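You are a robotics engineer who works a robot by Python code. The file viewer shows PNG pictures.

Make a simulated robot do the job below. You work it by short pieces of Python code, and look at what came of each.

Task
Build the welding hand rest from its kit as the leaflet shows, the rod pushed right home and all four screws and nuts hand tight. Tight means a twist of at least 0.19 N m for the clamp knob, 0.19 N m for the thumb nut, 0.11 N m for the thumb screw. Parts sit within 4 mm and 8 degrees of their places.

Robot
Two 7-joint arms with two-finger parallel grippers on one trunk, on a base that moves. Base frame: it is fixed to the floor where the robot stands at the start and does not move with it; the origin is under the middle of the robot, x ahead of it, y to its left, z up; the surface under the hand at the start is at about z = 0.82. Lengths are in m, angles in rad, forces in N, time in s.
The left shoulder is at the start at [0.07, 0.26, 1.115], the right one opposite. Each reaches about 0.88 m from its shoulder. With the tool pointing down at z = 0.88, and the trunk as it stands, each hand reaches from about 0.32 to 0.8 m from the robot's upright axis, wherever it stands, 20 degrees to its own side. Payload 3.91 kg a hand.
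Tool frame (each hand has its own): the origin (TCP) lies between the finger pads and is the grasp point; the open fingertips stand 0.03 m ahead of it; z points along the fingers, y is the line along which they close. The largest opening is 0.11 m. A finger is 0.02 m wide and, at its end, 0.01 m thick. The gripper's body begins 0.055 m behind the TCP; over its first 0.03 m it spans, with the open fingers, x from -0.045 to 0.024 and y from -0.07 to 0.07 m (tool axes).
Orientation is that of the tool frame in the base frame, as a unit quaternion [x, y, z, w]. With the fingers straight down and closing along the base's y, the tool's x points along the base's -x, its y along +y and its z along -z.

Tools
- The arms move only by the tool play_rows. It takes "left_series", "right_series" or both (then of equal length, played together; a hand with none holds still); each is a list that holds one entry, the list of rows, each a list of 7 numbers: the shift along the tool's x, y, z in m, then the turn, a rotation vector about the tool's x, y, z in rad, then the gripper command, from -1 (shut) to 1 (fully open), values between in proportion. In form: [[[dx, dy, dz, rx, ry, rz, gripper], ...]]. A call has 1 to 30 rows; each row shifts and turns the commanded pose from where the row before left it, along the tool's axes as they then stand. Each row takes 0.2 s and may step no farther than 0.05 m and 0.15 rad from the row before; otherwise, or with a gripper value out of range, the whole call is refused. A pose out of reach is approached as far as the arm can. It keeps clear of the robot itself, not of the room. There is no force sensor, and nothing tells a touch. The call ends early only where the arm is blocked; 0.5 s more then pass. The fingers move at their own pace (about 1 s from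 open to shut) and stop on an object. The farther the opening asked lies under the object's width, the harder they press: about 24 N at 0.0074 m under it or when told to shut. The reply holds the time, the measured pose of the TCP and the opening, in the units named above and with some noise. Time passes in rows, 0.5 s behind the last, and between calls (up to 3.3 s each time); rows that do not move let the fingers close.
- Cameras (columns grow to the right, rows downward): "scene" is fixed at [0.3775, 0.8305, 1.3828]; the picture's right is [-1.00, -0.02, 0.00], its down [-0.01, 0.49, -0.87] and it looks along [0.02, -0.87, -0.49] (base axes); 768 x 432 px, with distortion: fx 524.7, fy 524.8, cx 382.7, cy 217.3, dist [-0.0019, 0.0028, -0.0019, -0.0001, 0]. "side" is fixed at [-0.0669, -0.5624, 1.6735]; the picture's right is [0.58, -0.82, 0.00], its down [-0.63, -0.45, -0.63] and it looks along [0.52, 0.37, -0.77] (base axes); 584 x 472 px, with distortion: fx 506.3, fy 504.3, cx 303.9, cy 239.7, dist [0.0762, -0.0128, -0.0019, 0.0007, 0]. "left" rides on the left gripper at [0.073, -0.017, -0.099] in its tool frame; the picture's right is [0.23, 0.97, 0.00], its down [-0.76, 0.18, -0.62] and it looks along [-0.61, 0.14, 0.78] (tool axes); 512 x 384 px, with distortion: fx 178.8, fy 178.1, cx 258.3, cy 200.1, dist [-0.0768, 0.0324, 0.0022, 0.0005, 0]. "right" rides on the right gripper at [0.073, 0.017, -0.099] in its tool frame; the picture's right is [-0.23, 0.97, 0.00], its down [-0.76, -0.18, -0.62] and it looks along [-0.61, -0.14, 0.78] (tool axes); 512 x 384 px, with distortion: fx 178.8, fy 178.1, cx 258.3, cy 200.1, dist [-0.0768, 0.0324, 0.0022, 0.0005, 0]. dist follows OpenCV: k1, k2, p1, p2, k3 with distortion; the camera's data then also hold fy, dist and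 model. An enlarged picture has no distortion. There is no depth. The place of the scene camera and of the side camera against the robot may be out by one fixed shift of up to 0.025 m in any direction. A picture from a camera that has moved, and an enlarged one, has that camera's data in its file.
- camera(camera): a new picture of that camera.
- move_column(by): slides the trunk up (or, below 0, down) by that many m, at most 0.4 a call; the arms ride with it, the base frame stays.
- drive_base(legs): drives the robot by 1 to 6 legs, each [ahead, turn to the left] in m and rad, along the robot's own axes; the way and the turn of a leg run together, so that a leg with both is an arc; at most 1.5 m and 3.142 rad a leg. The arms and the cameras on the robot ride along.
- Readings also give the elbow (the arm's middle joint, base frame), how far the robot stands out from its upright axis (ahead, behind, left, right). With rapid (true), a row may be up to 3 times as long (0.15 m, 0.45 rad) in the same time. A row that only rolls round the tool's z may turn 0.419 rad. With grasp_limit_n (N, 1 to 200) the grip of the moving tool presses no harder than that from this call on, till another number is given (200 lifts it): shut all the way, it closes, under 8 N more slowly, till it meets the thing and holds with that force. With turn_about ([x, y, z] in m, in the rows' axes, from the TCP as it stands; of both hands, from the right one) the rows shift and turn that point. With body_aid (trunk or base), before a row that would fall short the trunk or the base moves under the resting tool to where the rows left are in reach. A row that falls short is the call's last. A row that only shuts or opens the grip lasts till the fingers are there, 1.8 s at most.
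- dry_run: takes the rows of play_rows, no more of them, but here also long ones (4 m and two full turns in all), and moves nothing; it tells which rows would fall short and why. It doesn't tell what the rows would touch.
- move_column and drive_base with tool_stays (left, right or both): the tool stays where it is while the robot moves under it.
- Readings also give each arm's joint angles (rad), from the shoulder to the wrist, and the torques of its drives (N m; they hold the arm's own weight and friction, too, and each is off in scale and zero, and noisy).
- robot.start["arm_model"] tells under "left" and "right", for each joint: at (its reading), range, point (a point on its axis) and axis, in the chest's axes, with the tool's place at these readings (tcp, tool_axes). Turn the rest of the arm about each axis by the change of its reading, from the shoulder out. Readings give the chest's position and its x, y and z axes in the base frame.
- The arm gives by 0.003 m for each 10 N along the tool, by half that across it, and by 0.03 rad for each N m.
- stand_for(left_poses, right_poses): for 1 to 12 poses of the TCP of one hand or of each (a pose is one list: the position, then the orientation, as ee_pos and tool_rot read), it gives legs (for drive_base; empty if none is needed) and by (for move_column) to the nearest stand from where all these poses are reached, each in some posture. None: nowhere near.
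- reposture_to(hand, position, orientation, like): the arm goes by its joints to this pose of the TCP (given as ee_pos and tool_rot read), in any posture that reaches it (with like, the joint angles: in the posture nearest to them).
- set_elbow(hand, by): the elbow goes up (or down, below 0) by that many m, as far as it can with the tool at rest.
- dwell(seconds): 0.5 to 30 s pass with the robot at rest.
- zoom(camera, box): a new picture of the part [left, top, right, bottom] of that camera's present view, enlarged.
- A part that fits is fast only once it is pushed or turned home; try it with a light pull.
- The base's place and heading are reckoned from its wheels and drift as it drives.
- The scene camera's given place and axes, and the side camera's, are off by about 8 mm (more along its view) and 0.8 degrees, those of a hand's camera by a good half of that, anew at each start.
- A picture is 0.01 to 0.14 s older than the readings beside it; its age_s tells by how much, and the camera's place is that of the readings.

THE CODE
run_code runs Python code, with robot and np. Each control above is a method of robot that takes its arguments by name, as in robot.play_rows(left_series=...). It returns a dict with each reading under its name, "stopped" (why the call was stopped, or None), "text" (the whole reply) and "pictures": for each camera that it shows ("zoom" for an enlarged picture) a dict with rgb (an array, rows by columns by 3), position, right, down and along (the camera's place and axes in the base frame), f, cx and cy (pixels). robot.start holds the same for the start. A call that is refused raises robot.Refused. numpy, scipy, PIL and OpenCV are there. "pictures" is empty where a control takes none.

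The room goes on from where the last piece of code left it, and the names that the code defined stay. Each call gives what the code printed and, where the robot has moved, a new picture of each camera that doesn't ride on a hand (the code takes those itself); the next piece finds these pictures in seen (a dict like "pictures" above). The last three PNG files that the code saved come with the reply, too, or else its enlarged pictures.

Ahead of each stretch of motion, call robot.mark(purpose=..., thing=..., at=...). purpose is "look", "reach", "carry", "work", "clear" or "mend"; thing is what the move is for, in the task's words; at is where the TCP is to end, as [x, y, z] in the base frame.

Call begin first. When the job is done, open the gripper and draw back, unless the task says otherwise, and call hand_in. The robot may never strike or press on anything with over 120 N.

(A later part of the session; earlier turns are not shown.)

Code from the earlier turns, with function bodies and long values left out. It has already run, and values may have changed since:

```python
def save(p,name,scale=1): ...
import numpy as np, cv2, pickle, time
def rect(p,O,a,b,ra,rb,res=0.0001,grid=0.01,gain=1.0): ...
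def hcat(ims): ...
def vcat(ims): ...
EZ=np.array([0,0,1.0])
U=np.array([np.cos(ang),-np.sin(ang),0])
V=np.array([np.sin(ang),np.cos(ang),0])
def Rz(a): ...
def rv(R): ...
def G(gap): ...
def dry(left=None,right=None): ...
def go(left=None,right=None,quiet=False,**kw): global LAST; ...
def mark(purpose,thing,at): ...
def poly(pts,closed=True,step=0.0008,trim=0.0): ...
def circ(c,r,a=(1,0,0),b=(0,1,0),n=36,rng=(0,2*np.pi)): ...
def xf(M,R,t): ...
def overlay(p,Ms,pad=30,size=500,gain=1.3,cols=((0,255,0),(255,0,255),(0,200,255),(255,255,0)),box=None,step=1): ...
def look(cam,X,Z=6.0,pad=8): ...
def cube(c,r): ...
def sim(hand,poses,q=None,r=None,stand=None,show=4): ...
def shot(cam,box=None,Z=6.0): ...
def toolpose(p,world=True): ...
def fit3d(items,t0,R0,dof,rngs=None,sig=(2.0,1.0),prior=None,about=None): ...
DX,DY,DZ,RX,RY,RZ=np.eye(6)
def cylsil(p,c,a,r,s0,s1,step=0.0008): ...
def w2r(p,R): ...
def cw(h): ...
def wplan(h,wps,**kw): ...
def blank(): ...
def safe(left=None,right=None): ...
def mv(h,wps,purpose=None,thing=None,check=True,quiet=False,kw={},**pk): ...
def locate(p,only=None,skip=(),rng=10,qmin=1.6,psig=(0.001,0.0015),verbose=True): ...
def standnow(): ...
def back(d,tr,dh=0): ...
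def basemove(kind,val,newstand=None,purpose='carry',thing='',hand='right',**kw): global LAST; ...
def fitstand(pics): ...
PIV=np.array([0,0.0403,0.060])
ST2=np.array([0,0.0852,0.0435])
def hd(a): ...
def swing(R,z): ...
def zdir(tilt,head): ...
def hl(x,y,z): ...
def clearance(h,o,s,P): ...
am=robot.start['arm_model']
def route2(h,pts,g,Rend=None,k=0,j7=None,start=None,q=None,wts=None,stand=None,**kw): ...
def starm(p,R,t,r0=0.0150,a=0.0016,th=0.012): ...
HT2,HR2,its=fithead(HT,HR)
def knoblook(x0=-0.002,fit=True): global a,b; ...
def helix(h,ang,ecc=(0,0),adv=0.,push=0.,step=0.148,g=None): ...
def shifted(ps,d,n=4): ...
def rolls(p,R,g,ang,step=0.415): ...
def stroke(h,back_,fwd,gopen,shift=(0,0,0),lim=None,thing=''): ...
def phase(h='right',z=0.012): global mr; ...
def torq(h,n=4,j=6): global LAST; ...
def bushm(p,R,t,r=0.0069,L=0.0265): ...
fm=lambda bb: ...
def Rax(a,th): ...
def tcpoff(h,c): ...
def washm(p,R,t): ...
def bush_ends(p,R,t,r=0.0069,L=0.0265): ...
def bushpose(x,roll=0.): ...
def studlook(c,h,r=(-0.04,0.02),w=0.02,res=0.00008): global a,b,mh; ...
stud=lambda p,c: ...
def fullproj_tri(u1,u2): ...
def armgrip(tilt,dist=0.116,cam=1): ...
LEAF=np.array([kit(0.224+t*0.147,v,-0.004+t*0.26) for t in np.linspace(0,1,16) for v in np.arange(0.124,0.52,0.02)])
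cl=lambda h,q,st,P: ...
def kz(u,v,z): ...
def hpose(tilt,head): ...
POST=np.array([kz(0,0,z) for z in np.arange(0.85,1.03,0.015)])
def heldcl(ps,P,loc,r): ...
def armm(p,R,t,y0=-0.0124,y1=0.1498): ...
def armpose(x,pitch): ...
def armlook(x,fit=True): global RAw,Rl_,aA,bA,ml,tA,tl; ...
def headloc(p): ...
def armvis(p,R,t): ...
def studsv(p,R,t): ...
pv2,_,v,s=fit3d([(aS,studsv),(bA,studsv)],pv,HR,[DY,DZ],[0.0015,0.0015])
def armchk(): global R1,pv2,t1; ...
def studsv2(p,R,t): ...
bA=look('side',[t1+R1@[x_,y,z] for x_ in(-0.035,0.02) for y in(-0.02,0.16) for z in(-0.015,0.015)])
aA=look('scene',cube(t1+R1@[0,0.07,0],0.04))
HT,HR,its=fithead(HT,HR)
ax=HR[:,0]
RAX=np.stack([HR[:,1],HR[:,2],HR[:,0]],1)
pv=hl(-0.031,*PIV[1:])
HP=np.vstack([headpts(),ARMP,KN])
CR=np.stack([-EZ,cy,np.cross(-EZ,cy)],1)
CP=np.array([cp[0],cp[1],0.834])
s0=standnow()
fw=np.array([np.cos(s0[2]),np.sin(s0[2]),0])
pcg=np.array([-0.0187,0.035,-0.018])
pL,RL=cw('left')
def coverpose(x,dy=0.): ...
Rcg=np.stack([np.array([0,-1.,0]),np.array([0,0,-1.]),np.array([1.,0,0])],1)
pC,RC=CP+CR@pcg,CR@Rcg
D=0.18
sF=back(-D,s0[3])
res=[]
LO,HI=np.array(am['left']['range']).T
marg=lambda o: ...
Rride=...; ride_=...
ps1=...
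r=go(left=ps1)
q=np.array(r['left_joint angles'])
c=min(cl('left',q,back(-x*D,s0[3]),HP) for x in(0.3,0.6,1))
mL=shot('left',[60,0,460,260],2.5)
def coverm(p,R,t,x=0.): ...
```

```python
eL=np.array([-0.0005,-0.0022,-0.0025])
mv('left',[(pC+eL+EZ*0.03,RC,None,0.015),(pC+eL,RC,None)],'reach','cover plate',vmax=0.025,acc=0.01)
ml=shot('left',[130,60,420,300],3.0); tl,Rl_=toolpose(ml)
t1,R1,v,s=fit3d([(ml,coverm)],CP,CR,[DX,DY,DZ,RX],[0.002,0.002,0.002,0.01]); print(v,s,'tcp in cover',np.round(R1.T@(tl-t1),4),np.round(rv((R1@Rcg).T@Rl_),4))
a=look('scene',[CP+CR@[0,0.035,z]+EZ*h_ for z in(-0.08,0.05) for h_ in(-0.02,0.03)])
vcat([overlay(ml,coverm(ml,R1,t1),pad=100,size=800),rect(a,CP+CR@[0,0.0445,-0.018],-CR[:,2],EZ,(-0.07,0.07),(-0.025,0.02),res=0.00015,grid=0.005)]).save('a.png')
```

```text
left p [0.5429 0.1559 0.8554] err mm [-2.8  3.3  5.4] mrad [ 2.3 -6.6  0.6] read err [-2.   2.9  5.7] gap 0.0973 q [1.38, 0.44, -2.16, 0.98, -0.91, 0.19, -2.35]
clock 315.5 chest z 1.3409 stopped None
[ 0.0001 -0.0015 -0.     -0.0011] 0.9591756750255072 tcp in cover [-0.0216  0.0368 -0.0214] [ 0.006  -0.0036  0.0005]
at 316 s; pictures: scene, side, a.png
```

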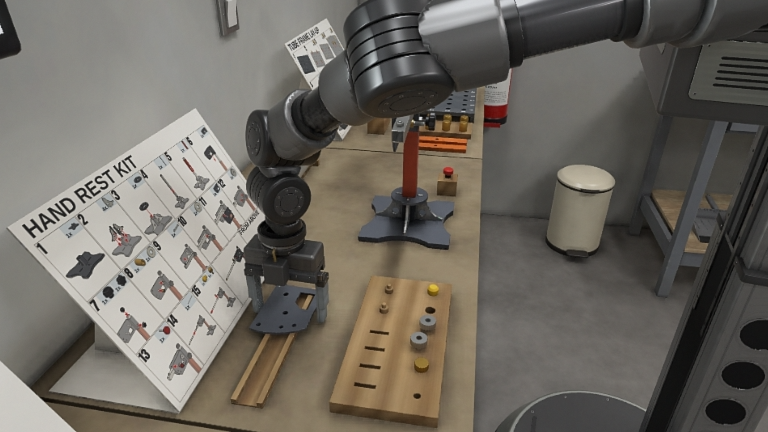

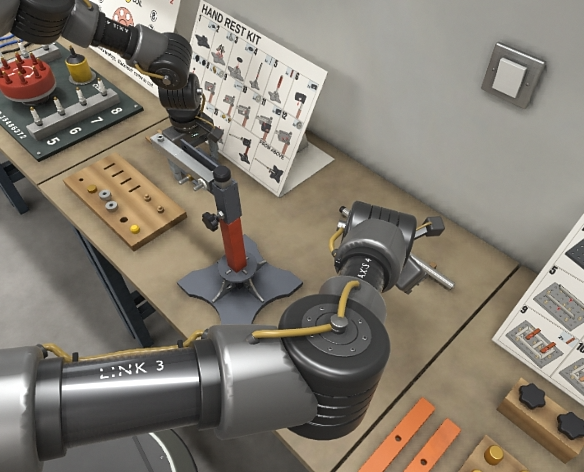

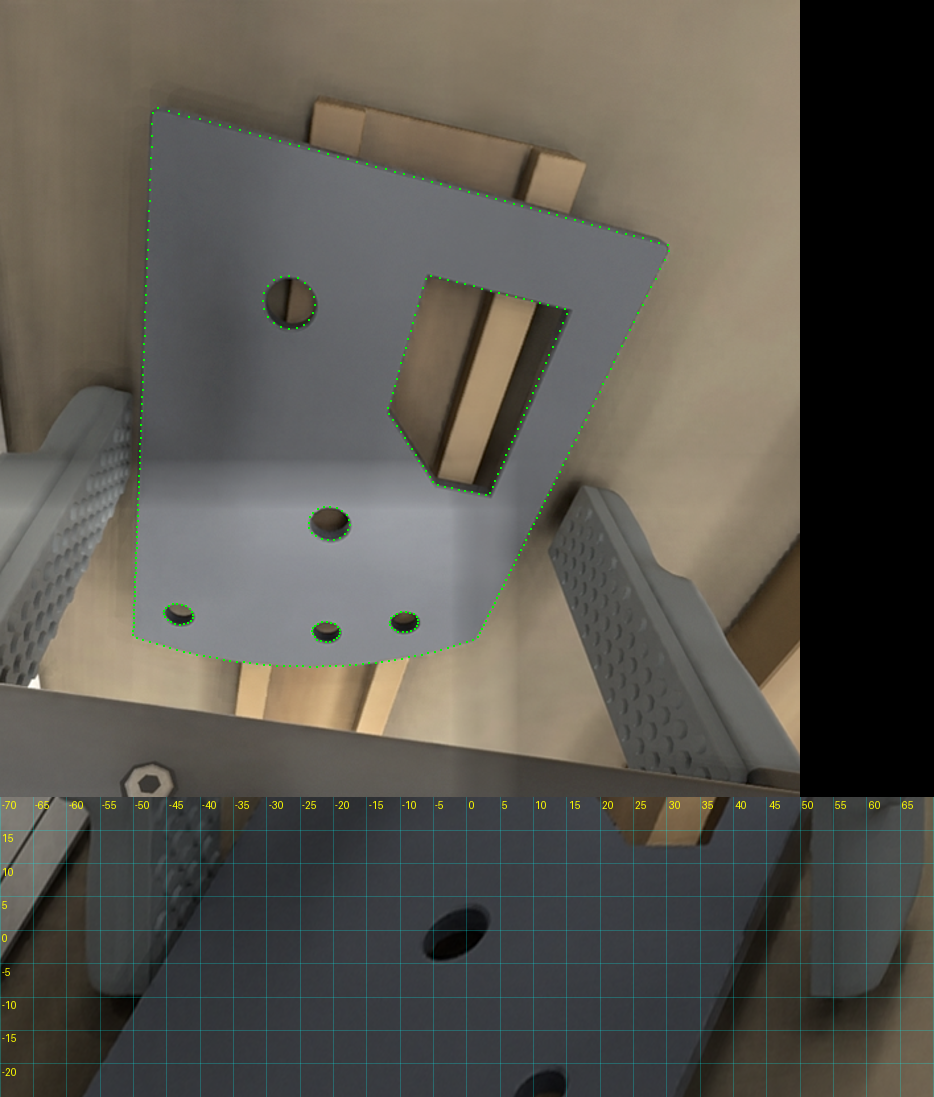

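```python
pL,RL=cw('left'); q1=w2r(pL+CR[:,2]*0.003-EZ*0.0015,RL)
r=go(left=[q1+(G(0.094),),q1+(G(0.092),),q1+(-1.,)],grasp_limit_n=200,quiet=True); print(r['left_finger_gap']); assert 0.08<r['left_finger_gap']<0.086
ml0=shot('left',[130,60,420,300],3.0); tl,Rl_=toolpose(ml0)
t1,R1,v,s=fit3d([(ml0,coverm)],tl+Rl_@Rcg.T@np.array([0.0198,-0.0365,0.018]),Rl_@Rcg.T,[DX,DY,DZ,RX,RY,RZ],[0.002,0.002,0.002,0.01,0.02,0.02],about=[0,0.035,-0.018],prior=0.003); print(v,s)
CIN=(Rl_.T@(t1-tl),Rl_.T@R1)
pL,RL=cw('left')
mv('left',[(pL+EZ*0.035,RL,None,0.015),(ride_,Rride,None)],'carry','cover plate',vmax=0.025,acc=0.008)
ml=shot('left',[130,60,420,300],3.0); tl,Rl_=toolpose(ml)
t1,R1,v,s=fit3d([(ml,coverm)],tl+Rl_@CIN[0],Rl_@CIN[1],[DX,DY,DZ,RX,RY,RZ],[0.002,0.002,0.002,0.01,0.02,0.04],about=[0,0.035,-0.018],prior=0.003); print(v,s)
overlay(ml,[coverm(ml,Rl_@CIN[1],tl+Rl_@CIN[0]),coverm(ml,R1,t1)],pad=100,size=900).save('a.png')
```

```text
0.0848
[ 0.0005  0.0004 -0.0003 -0.     -0.0014 -0.0043] 0.9425056635341803
left p [0.5268 0.162  0.9324] err mm [0.3 3.6 4.9] mrad [ 5.2 -9.2  1.8] read err [-0.2  3.   3.9] gap 0.0848 q [1.52, 0.66, -2.04, 1.43, -0.95, -0.06, -2.08]
clock 319.4 chest z 1.3409 stopped None
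[-0.0005 -0.0006  0.0001 -0.0017 -0.0072 -0.0003] 0.8580691837362915
at 319 s; pictures: scene, side, a.png
```

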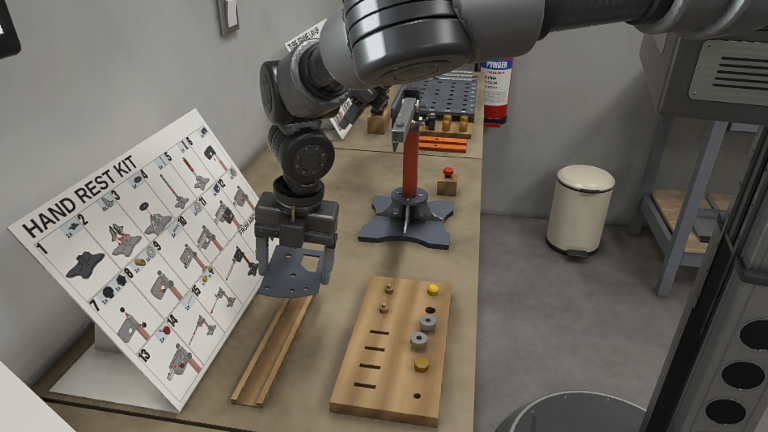

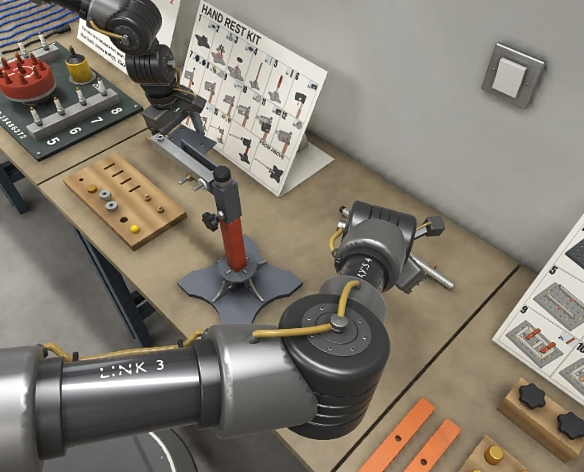

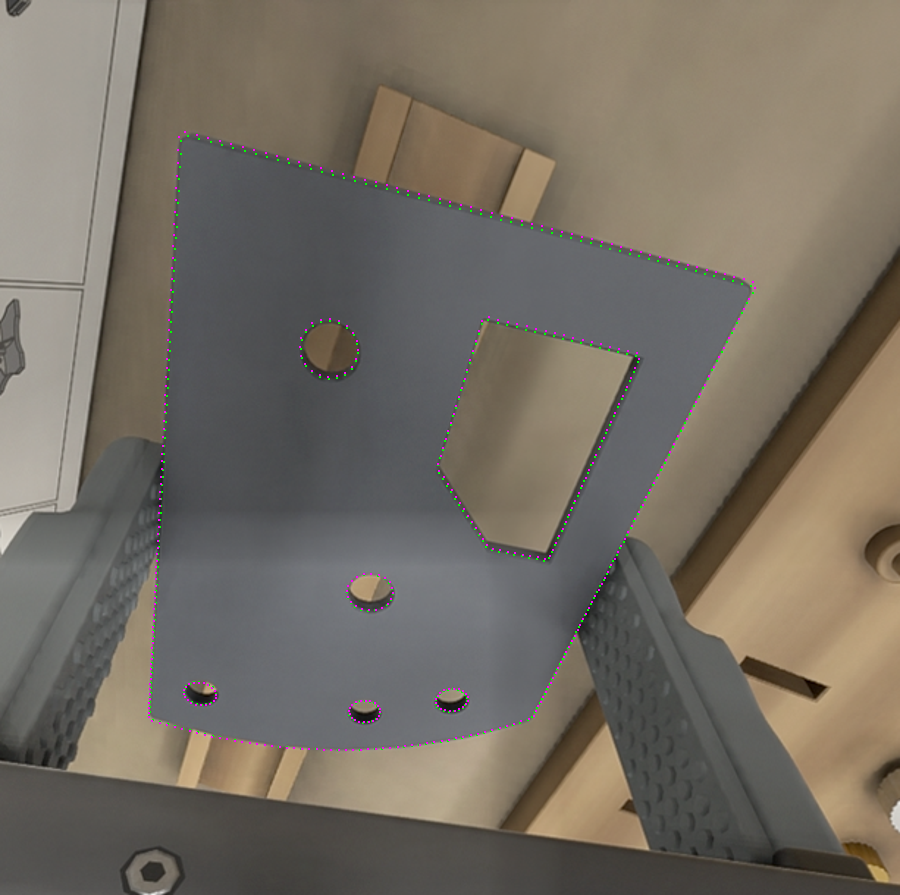

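```python
basemove('drive',[[-D,0]],newstand=10,purpose='carry',thing='cover plate',hand='left')
mL=shot('left',[60,0,512,300],2.5)
locate(mL,only=['nut1','nut2','tscrew','sock','bc-1-1','bc+1-1','bc-1+1','bc+1+1'],rng=14,psig=(.003,.002))
save(mL,'a.png')
```

```text
drive None [-0.3056  0.0927 -0.3398  0.226 ]
left p [0.3606 0.2215 0.9315] err mm [-2.   3.9  4. ] mrad [ 1.1 -4.9  0.3] read err [-2.   3.5  4. ] gap 0.0848 q [1.52, 0.66, -2.04, 1.43, -0.94, -0.05, -2.09]
right p [ 0.3061 -0.3677  0.9577] err mm [-3.5  1.6 -2.3] mrad [ 0.6 -3.6  9. ] read err [-3.4  0.6 -2.4] gap 0.0383 q [1.32, 0.45, -1.68, 1.16, -0.74, -0.45, -0.97]
clock 321.1 chest z 1.3397 stopped None
locate dp [-0.3  0.5  0.2  0.   0.  -0. ] {'nut1': 0.0}
at 321 s; pictures: scene, side, a.png
```

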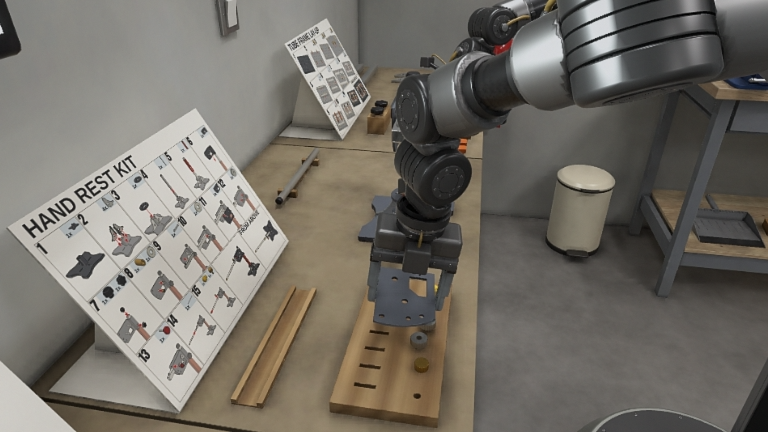

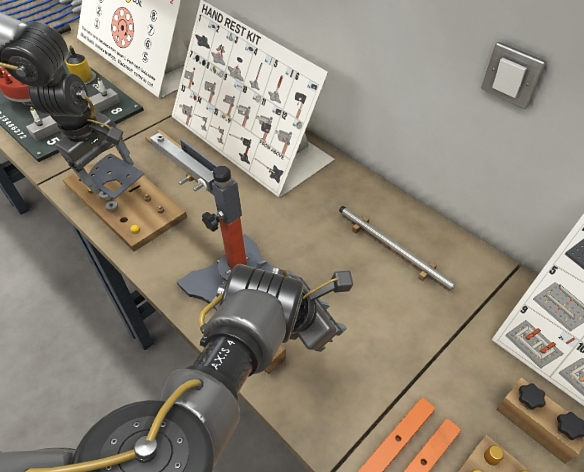

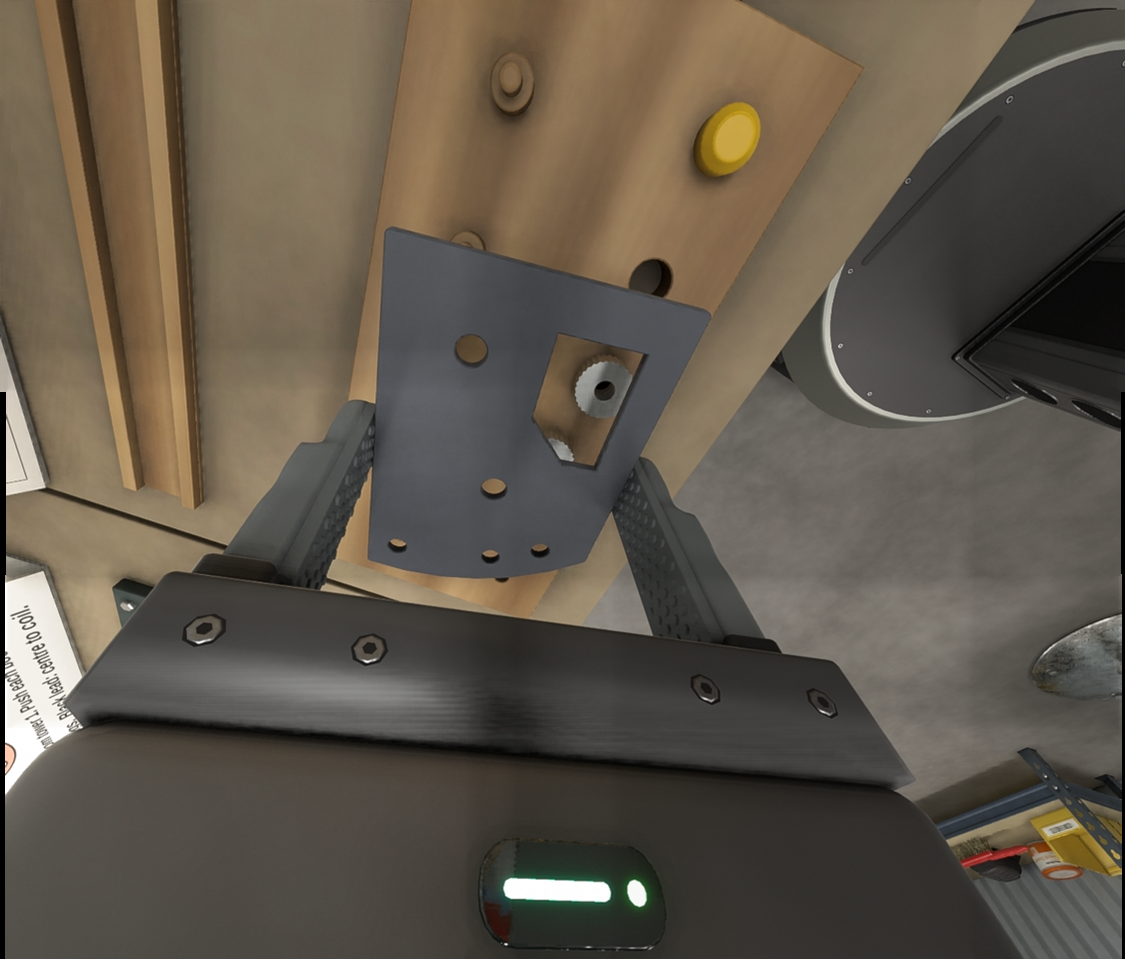

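```python
def coverpose(x,dy=0.):
    R=HR@CIN[1].T; return hl(x-0.004,0.0403+dy,0.06)-R@CIN[0],R
ph,Rh=coverpose(-0.051,0.002); eL=np.array([-0.001,-0.0015,-0.0025])
CLOC=np.array([CIN[0]+CIN[1]@[0.002,y,z] for y in np.linspace(-0.0236,0.0937,8) for z in np.linspace(-0.06,0.0243,6)])
pL,RL=cw('left')
for via,hd_ in(([0.24,0.13,0.98],-35),([0.24,0.11,0.99],-32),([0.24,0.12,0.98],-40)):
    ps3=route2('left',[(pL-U*0.06+EZ*0.015-V*0.02,zdir(18,-35),0.03),(np.array(via),zdir(50,hd_),0.05),(ph+eL-ax*0.04+V*0.02,zdir(86,-14),0.025),(ph+eL,ax,0)],-1,Rend=Rh,wts=[0.2,0.8,1,0.05],vmax=0.036,wmax=0.11,acc=0.012)
    o3=sim('left',ps3,show=0)
    try: safe(left=ps3+wplan('left',[coverpose(-0.013)+(None,)],start=ps3[-1])); ok='ok'
    except Exception as e: ok=str(e)[28:100]
    print(len(ps3),round(marg(o3),2),np.round(o3[-1][:7],2),clearance('left',o3,standnow(),HP).min(),heldcl(ps3,np.vstack([HP,POST]),CLOC,0.002),ok)
    if ok=='ok': break
blank()
```

```text
19 0.0 [ 1.4   0.08 -2.18  1.72 -0.27 -1.9  -2.24] 73.0 [190. 180. 166. 150. 135. 123. 116. 113. 109. 100.  88.  74.  68.  65.  63.  45.  25.  12.   7.] row 11, 12, 13, 14, 15 (row 11: joint 3, 7 at its end (1 is at the shoul
19 0.01 [ 1.49  0.01 -2.42  1.73  0.21 -1.89 -2.48] 73.0 [190. 181. 166. 148. 130. 116. 108. 106. 102.  93.  79.  69.  65.  64.  62.  44.  25.  12.   7.] ok
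at 321 s; pictures: scene, side, z.png
```

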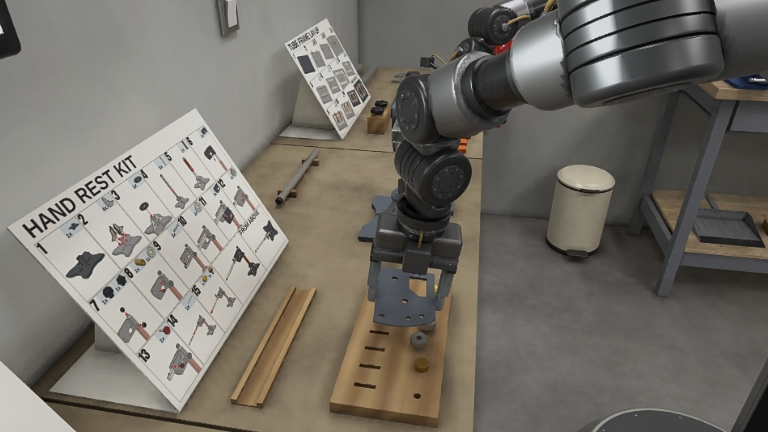

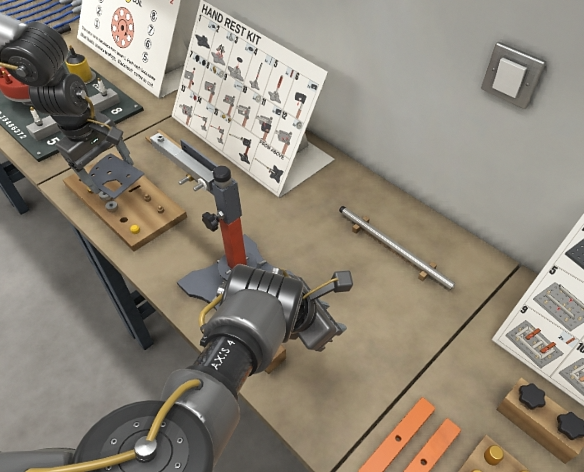

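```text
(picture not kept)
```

```python
cands=[]
for via in([0.24,0.11,0.99],[0.24,0.09,1.0],[0.24,0.07,1.01],[0.255,0.09,1.0]):
  for hd_ in(-32,-26,-20):
    ps3=route2('left',[(pL-U*0.06+EZ*0.015-V*0.02,zdir(18,-35),0.03),(np.array(via),zdir(50,hd_),0.05),(ph+eL-ax*0.04+V*0.02,zdir(86,-14),0.025),(ph+eL,ax,0)],-1,Rend=Rh,wts=[0.2,0.8,1,0.05],vmax=0.036,wmax=0.11,acc=0.012)
    o3=sim('left',ps3,show=0)
    try: safe(left=ps3+wplan('left',[coverpose(-0.013)+(None,)],start=ps3[-1])); ok=True
    except Exception as e: ok=False
    c=min(clearance('left',o3,standnow(),HP).min(),heldcl(ps3[:-5],np.vstack([HP,POST]),CLOC,0.002).min())
    print(via,hd_,round(marg(o3),2),np.round(o3[-1][:7],2),c,ok)
    if ok and c>30: cands.append((marg(o3),ps3))
blank()
```

```text
[0.24, 0.11, 0.99] -32 0.01 [ 1.49  0.01 -2.42  1.73  0.21 -1.89 -2.48] 64.0 True
[0.24, 0.11, 0.99] -26 0.0 [ 1.19  0.12 -1.77  1.65 -1.05 -1.98 -1.84] 64.0 True
[0.24, 0.11, 0.99] -20 0.0 [ 1.65 -0.4  -2.56  1.46 -1.46 -1.   -0.64] 48.0 False
[0.24, 0.09, 1.0] -32 0.08 [ 1.37  0.1  -2.11  1.72 -0.42 -1.9  -2.16] 63.0 True
[0.24, 0.09, 1.0] -26 0.0 [ 1.2   0.12 -1.78  1.65 -1.03 -1.97 -1.85] 63.0 True
[0.24, 0.09, 1.0] -20 0.0 [ 1.65 -0.4  -2.56  1.46 -1.46 -1.   -0.64] 48.0 False
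[0.24, 0.07, 1.01] -32 0.0 [ 1.2   0.12 -1.78  1.65 -1.03 -1.97 -1.85] 62.0 True
[0.24, 0.07, 1.01] -26 0.0 [ 1.65 -0.4  -2.56  1.46 -1.46 -1.   -0.64] 48.0 False
[0.24, 0.07, 1.01] -20 0.0 [ 1.65 -0.4  -2.56  1.46 -1.46 -1.   -0.64] 48.0 False
[0.255, 0.09, 1.0] -32 0.09 [ 1.42  0.07 -2.23  1.73 -0.18 -1.89 -2.28] 58.0 True
[0.255, 0.09, 1.0] -26 0.0 [ 1.2   0.12 -1.78  1.65 -1.04 -1.98 -1.85] 57.0 True
[0.255, 0.09, 1.0] -20 0.0 [ 1.65 -0.4  -2.56  1.46 -1.46 -1.   -0.64] 48.0 False
at 321 s; pictures: scene, side, z.png
```

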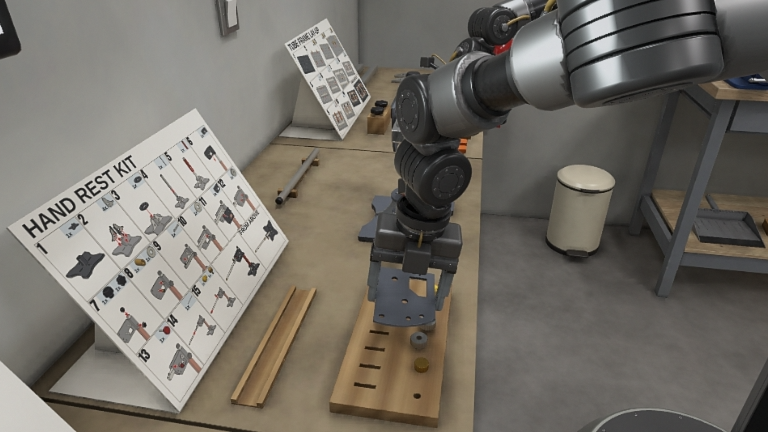

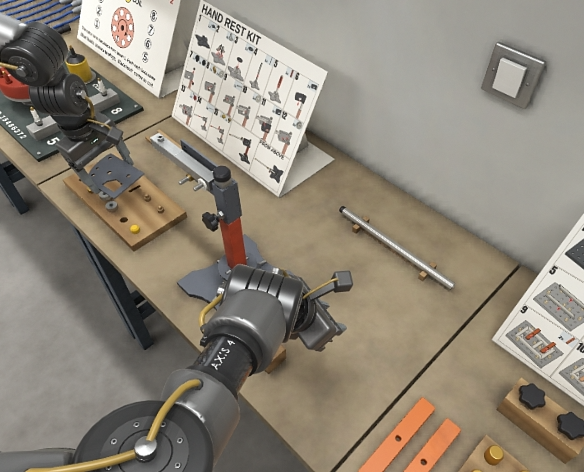

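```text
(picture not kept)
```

```python
ps3=max(cands,key=lambda c:c[0])[1]
mark('carry','cover plate',ph); r=go(left=ps3)
def coverlook():
    global ml,aA,bA,tC,RCw,tl,Rl_
    ml=shot('left',[130,60,420,300],3.5); tl,Rl_=toolpose(ml); tC,RCw=tl+Rl_@CIN[0],Rl_@CIN[1]
    P=[hl(x,y,z) for x in(-0.06,0.0) for y in(-0.02,0.135) for z in(0,0.085)]
    bA=look('side',P); aA=look('scene',P)
    print('by hand',np.round(RAX.T@(tC-pv),4),np.round(rv(HR.T@RCw),4))
coverlook()
hcat([overlay(bA,[coverm(bA,RCw,tC),studsv(bA,HR,pv)],size=900,pad=70),overlay(aA,[coverm(aA,RCw,tC),studsv(aA,HR,pv)],size=900,pad=70)]).save('a.png')
overlay(ml,[coverm(ml,RCw,tC),studsv(ml,HR,pv)],size=900,pad=90).save('b.png')
```

```text
left p [ 0.2773 -0.0514  1.0701] err mm [-1.8  2.3  3.4] mrad [5.1 0.2 1.6] read err [-1.1  1.8  4.7] gap 0.0848 q [1.42, 0.08, -2.21, 1.74, -0.2, -1.9, -2.28]
clock 325.4 chest z 1.3395 stopped None
by hand [ 0.0022  0.0007 -0.027 ] [ 0.005  -0.0003 -0.0027]
at 325 s; pictures: scene, side, a.png, b.png
```

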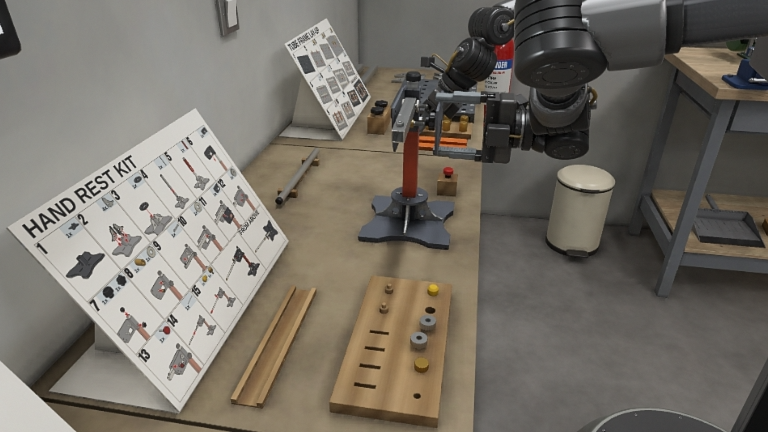

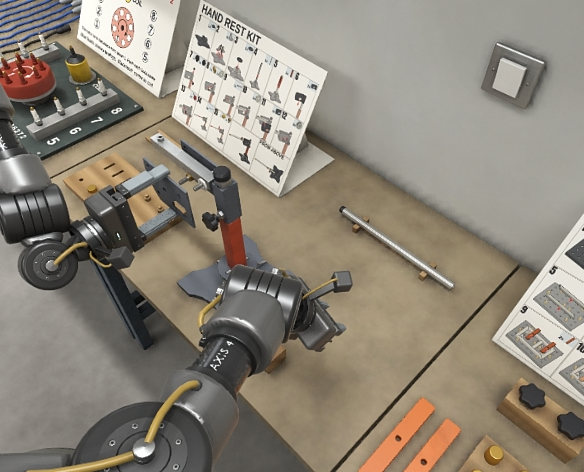

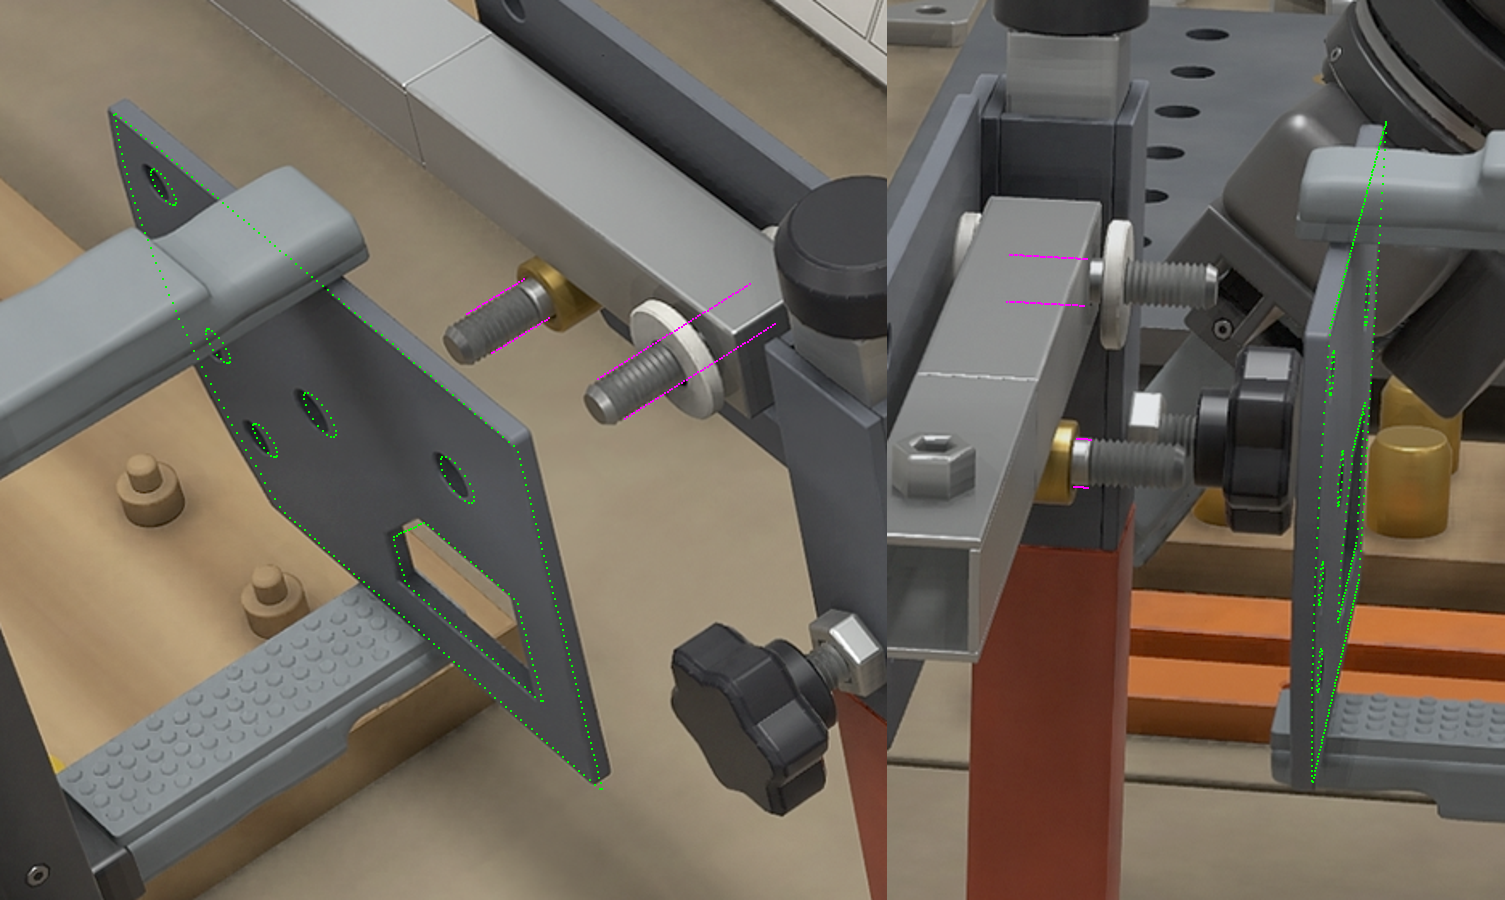

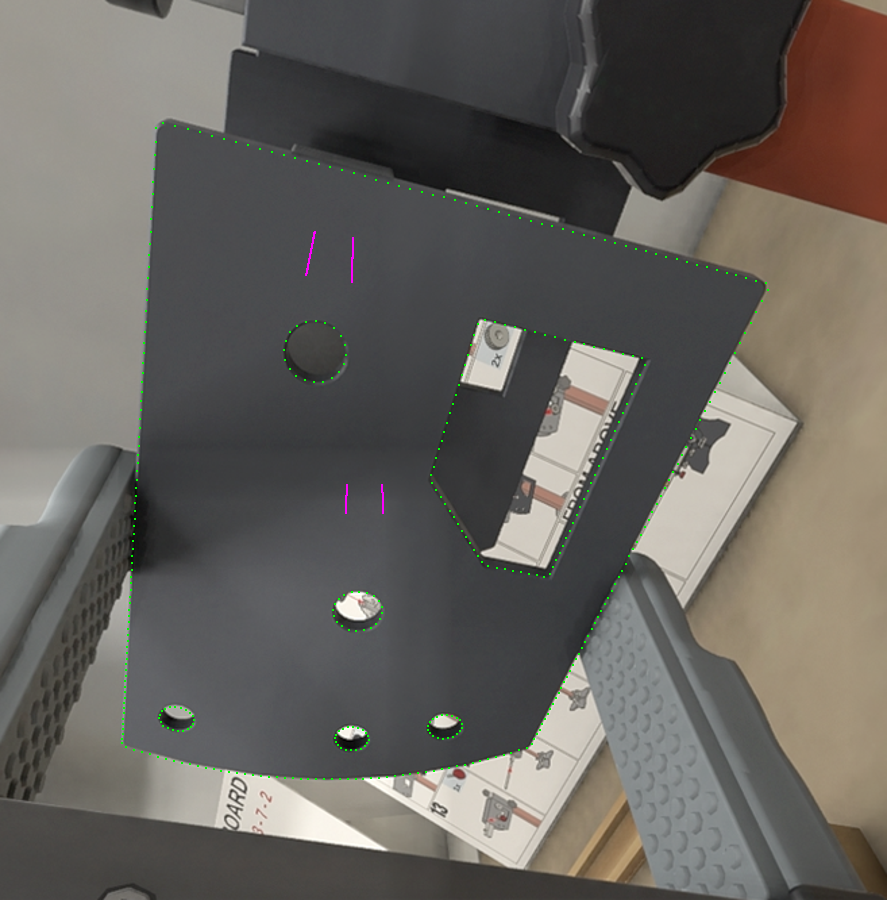

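```python
def covervis(p,R,t):
    M=coverm(p,R,t); L=(M[:,:3]-t)@R
    if p['cam']=='side':
        M=M[(L[:,1]<0.022)|((L[:,1]<0.06)&(L[:,2]<0.0)&(L[:,2]>-0.05))|((L[:,1]>0.07)&(L[:,2]>0.008))]
        ex=np.concatenate([poly([[0.004,-0.0236,0.023],[0.004,-0.0236,-0.058]],closed=False,step=0.0015),poly([[0.004,-0.022,0.0243],[0.004,0.02,0.0243]],closed=False,step=0.0015),poly([[0.004,0.07,0.0243],[0.004,0.089,0.0243]],closed=False,step=0.0015)])
        return np.concatenate([M,xf(ex,R,t)])
    if p['cam']=='scene':
        th=np.linspace(-0.62,0.25,12)
        ex=[poly([[0.004,0.0937*np.cos(a_),0.0937*np.sin(a_)] for a_ in th],closed=False,step=0.0015),poly([[0.0005,-0.0236,0.0243],[0.0035,-0.0236,0.0243]],closed=False,step=0.00015),poly([[0.0005,0.0905,0.0243],[0.0035,0.0905,0.0243]],closed=False,step=0.0003),poly([[0,-0.0236,-0.02],[0,-0.0236,-0.058]],closed=False,step=0.0015)]
        return xf(np.concatenate(ex),R,t)
    return M
def studs2(p,R,t,s1=0.012): return np.concatenate([cylsil(p,t+R@d_,R[:,0],0.0038,0.002,s1,0.0003) for d_ in(np.zeros(3),ST2-PIV)])
def coverfit(s1=0.012,fitstuds=True):
    global t1,R1,pv2,HR2
    if fitstuds:
        f=lambda p,R,t: studs2(p,R,t,s1)
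        pv2,HR2,v,s=fit3d([(aA,f),(bA,f)],pv,HR,[DY,DZ,RX],[0.0015,0.0015,0.01],prior=0.003); print('studs',v,round(s,2))
    t1,R1,v,s=fit3d([(aA,covervis),(bA,covervis)],tC,RCw,[DX,DY,DZ,RX,RY,RZ],[0.002,0.002,0.002,0.008,0.008,0.008],about=[0,0.03,-0.018],prior=0.003); print('cover',v,round(s,2))
    print('hole1',np.round(RAX.T@(t1-pv2),4),'hole2',np.round(RAX.T@(t1+R1@(ST2-PIV)-pv2-HR2@(ST2-PIV)),4),'rot',np.round(rv(HR2.T@R1),4))
    return hcat([overlay(bA,[covervis(bA,R1,t1),studs2(bA,HR2,pv2,s1)],size=900,pad=70),overlay(aA,[covervis(aA,R1,t1),studs2(aA,HR2,pv2,s1)],size=900,pad=70)])
i1=coverfit()
kc=hl(-0.0445,0,0.0178); Rk0=np.stack([HR[:,1],HR[:,2],HR[:,0]],1)
bK=look('side',cube(kc,0.025)); f=lambda p,R,t: starm(p,R,t,0.0148,0.0016)
sc_=[]
for an in(-20,0,20):
    tk_,Rk_,v,s=fit3d([(bK,f)],kc,Rk0@Rz(np.radians(an)),[DX,DY,RZ],[0.001,0.001,0.2],prior=0.005); d=Rk0.T@Rk_; sc_.append((round(s,2),round(np.degrees(np.arctan2(d[1,0],d[0,0])),1),np.round(Rk0.T@(tk_-kc),4)))
print(sc_)
i1.save('a.png')
```

```text
studs [-0.0003  0.0004 -0.0016] 1.04
cover [-0.0002  0.0022 -0.0003 -0.0022  0.004   0.0036] 1.06
hole1 [ 0.0047  0.0001 -0.027 ] hole2 [ 0.0048  0.0003 -0.0271] rot [0.0045 0.0037 0.0009]
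[(np.float64(1.29), np.float64(-15.4), array([-0.001 ,  0.0016, -0.    ])), (np.float64(1.28), np.float64(-15.4), array([-0.001 ,  0.0016,  0.    ])), (np.float64(1.26), np.float64(44.6), array([-0.001 ,  0.0016,  0.    ]))]
at 325 s; pictures: a.png
```

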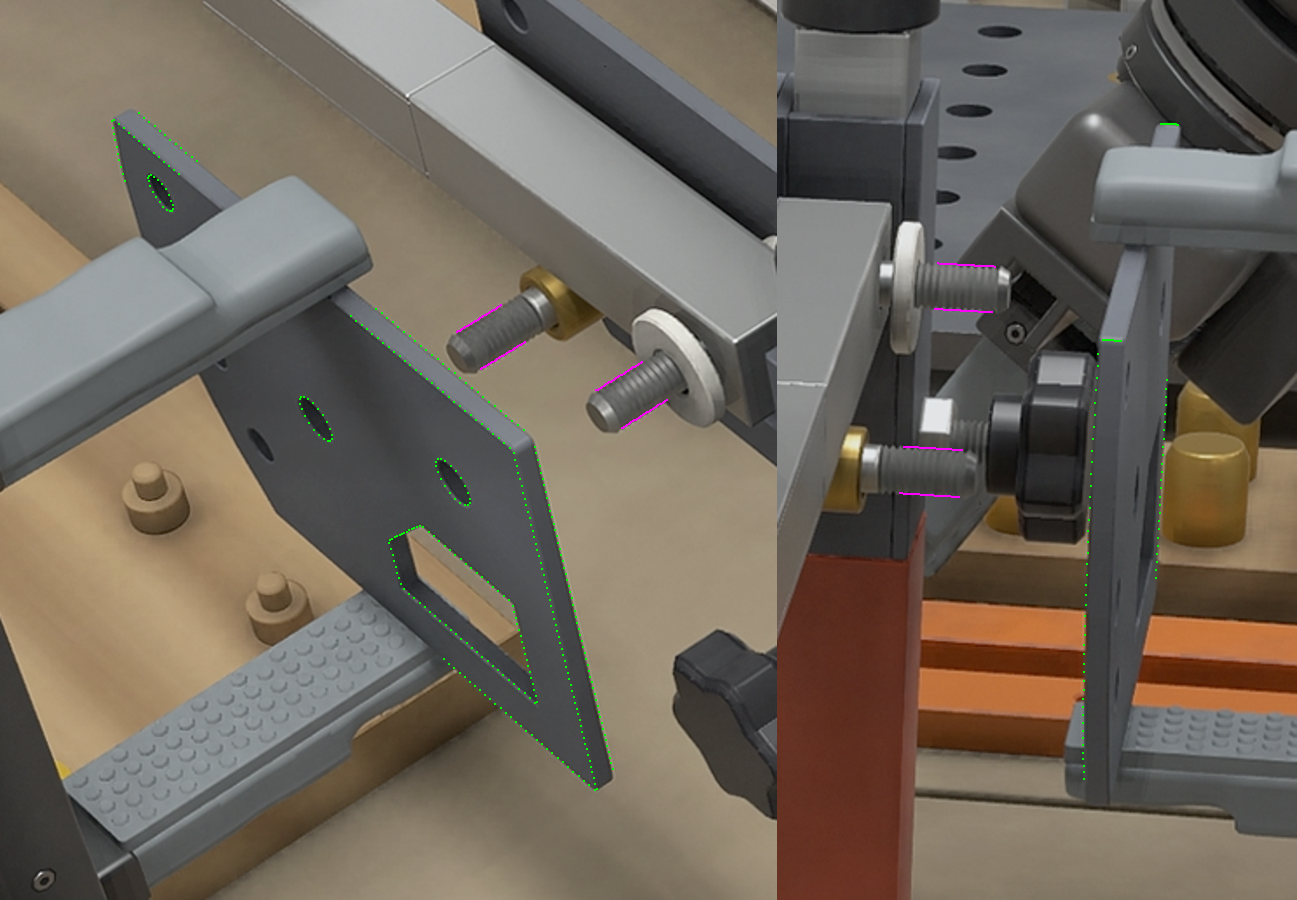

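```python
pL,RL=cw('left'); Rc=Rax(HR[:,0],-0.003)@Rax(HR[:,1],-0.003); cpt=t1+R1@[0,0.02,-0.008]
p1=cpt+Rc@(pL-cpt)+RAX@[-0.0036,-0.0002,0]; R1_=Rc@RL
mv('left',[(p1+ax*0.005,R1_,None,0.002),(p1+ax*0.0195,R1_,None)],'carry','cover plate',vmax=0.004,acc=0.003)
coverlook(); coverfit(fitstuds=False).save('a.png')
overlay(ml,[coverm(ml,RCw,tC)],size=900,pad=90).save('b.png')
```

```text
left p [ 0.2935 -0.0567  1.0716] err mm [-4.2  4.   5.2] mrad [ 1.5 -1.6  1.1] read err [-3.   3.4  4.6] gap 0.0848 q [1.44, 0.08, -2.22, 1.69, -0.2, -1.84, -2.27]
clock 327.9 chest z 1.3395 stopped None
by hand [-0.0001  0.0025 -0.0102] [-0.0012 -0.0058 -0.0032]
cover [ 0.0008  0.0008 -0.0005 -0.0033  0.0049  0.0027] 1.01
hole1 [ 0.001   0.0018 -0.0093] hole2 [ 0.001   0.0017 -0.0092] rot [-0.0029 -0.0009 -0.0005]
at 328 s; pictures: scene, side, a.png, b.png
```

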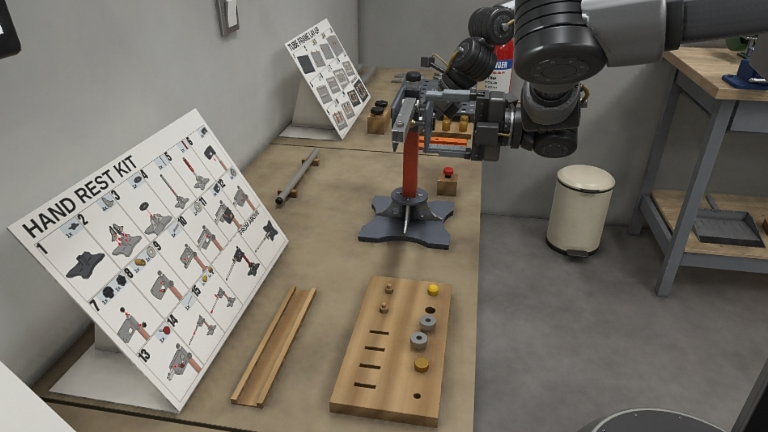

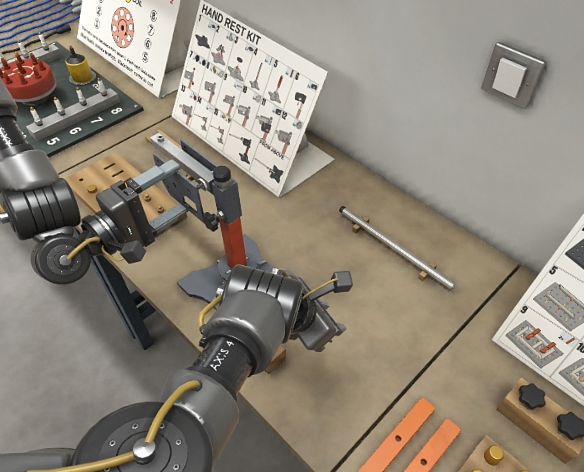

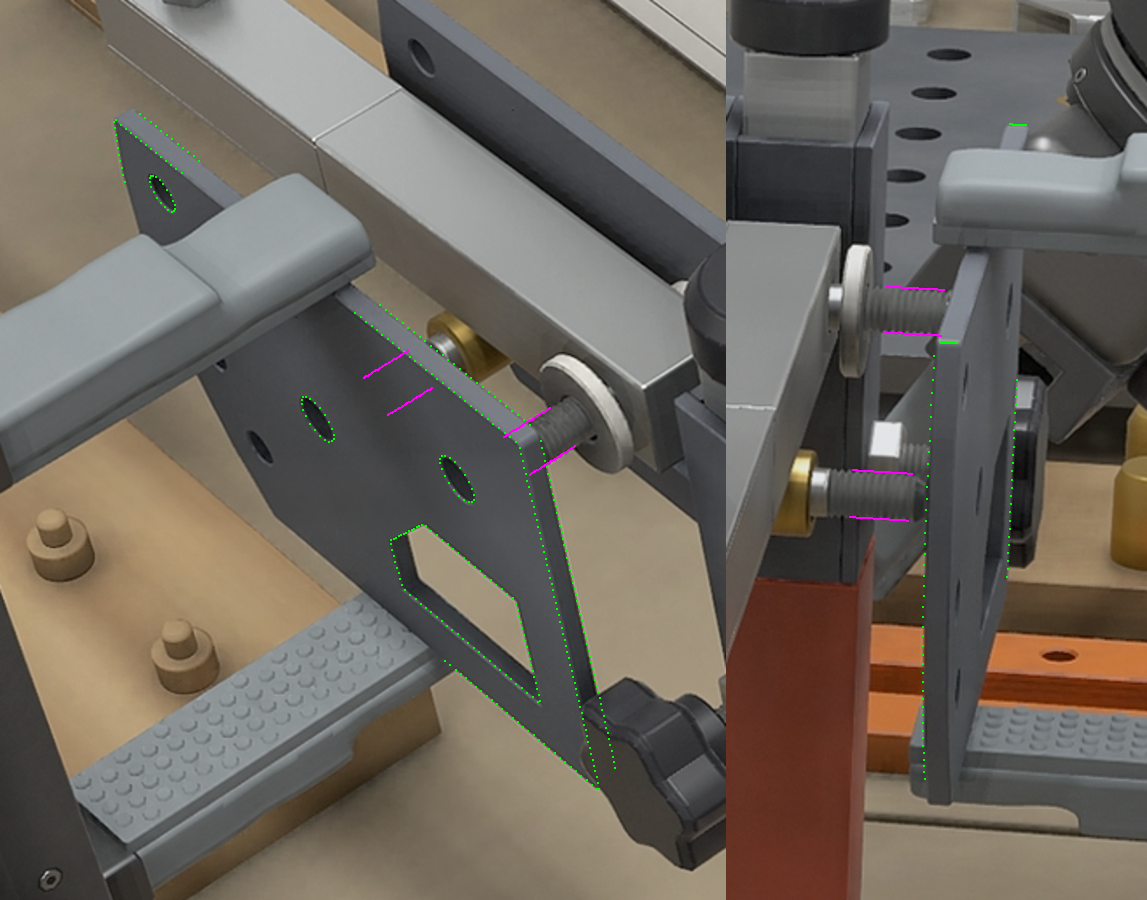

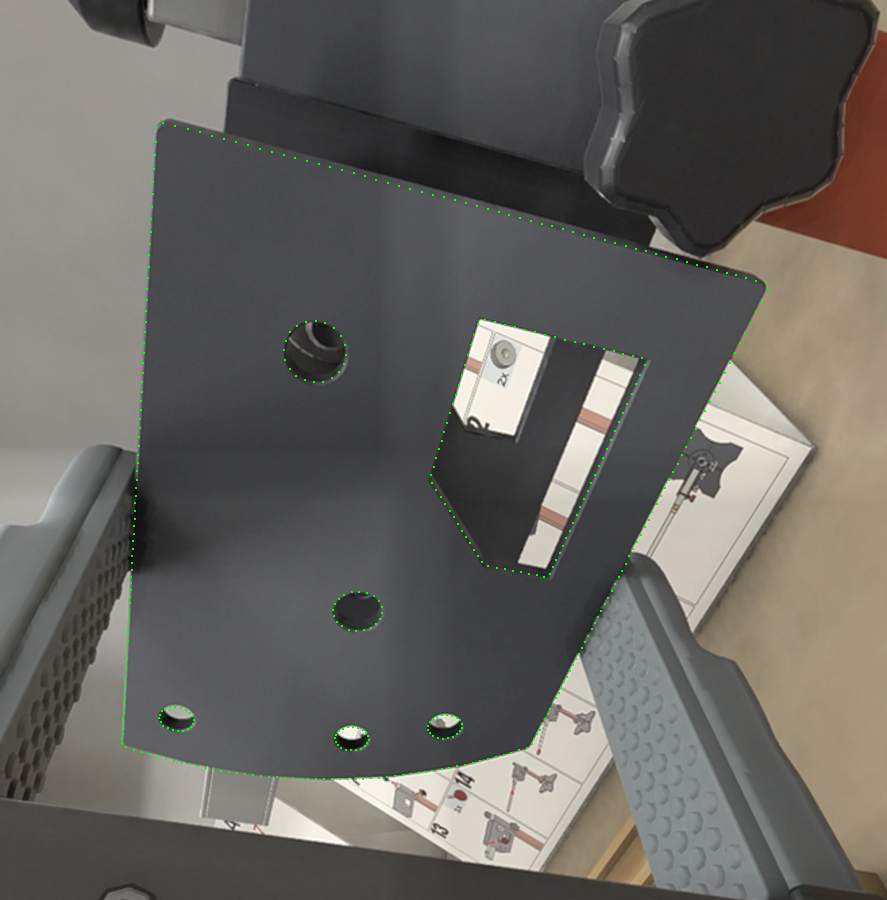

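```python
pL,RL=cw('left')
p1=pL+RAX@[-0.0007,-0.0017,0]
mv('left',[(p1+ax*0.0032,RL,None)],'carry','cover plate',vmax=0.002,acc=0.002)
coverlook(); coverfit(fitstuds=False).save('a.png')
overlay(ml,[coverm(ml,RCw,tC)[-100:-60]],size=800,pad=60,gain=1.8).save('b.png')
```

```text
left p [ 0.2971 -0.0579  1.0688] err mm [-3.6  4.1  4.1] mrad [ 0.7 -2.8  2. ] read err [-2.6  3.5  3.8] gap 0.0848 q [1.44, 0.08, -2.22, 1.67, -0.2, -1.83, -2.26]
clock 328.8 chest z 1.3395 stopped None
by hand [-0.0006 -0.0002 -0.0065] [-0.0018 -0.0071 -0.0024]
cover [-0.0002  0.0013  0.0003 -0.0038  0.0054  0.002 ] 1.02
hole1 [ 0.001  -0.0002 -0.0066] hole2 [ 0.0009 -0.0004 -0.0065] rot [-0.0039 -0.0016 -0.0003]
at 329 s; pictures: scene, side, a.png, b.png
```

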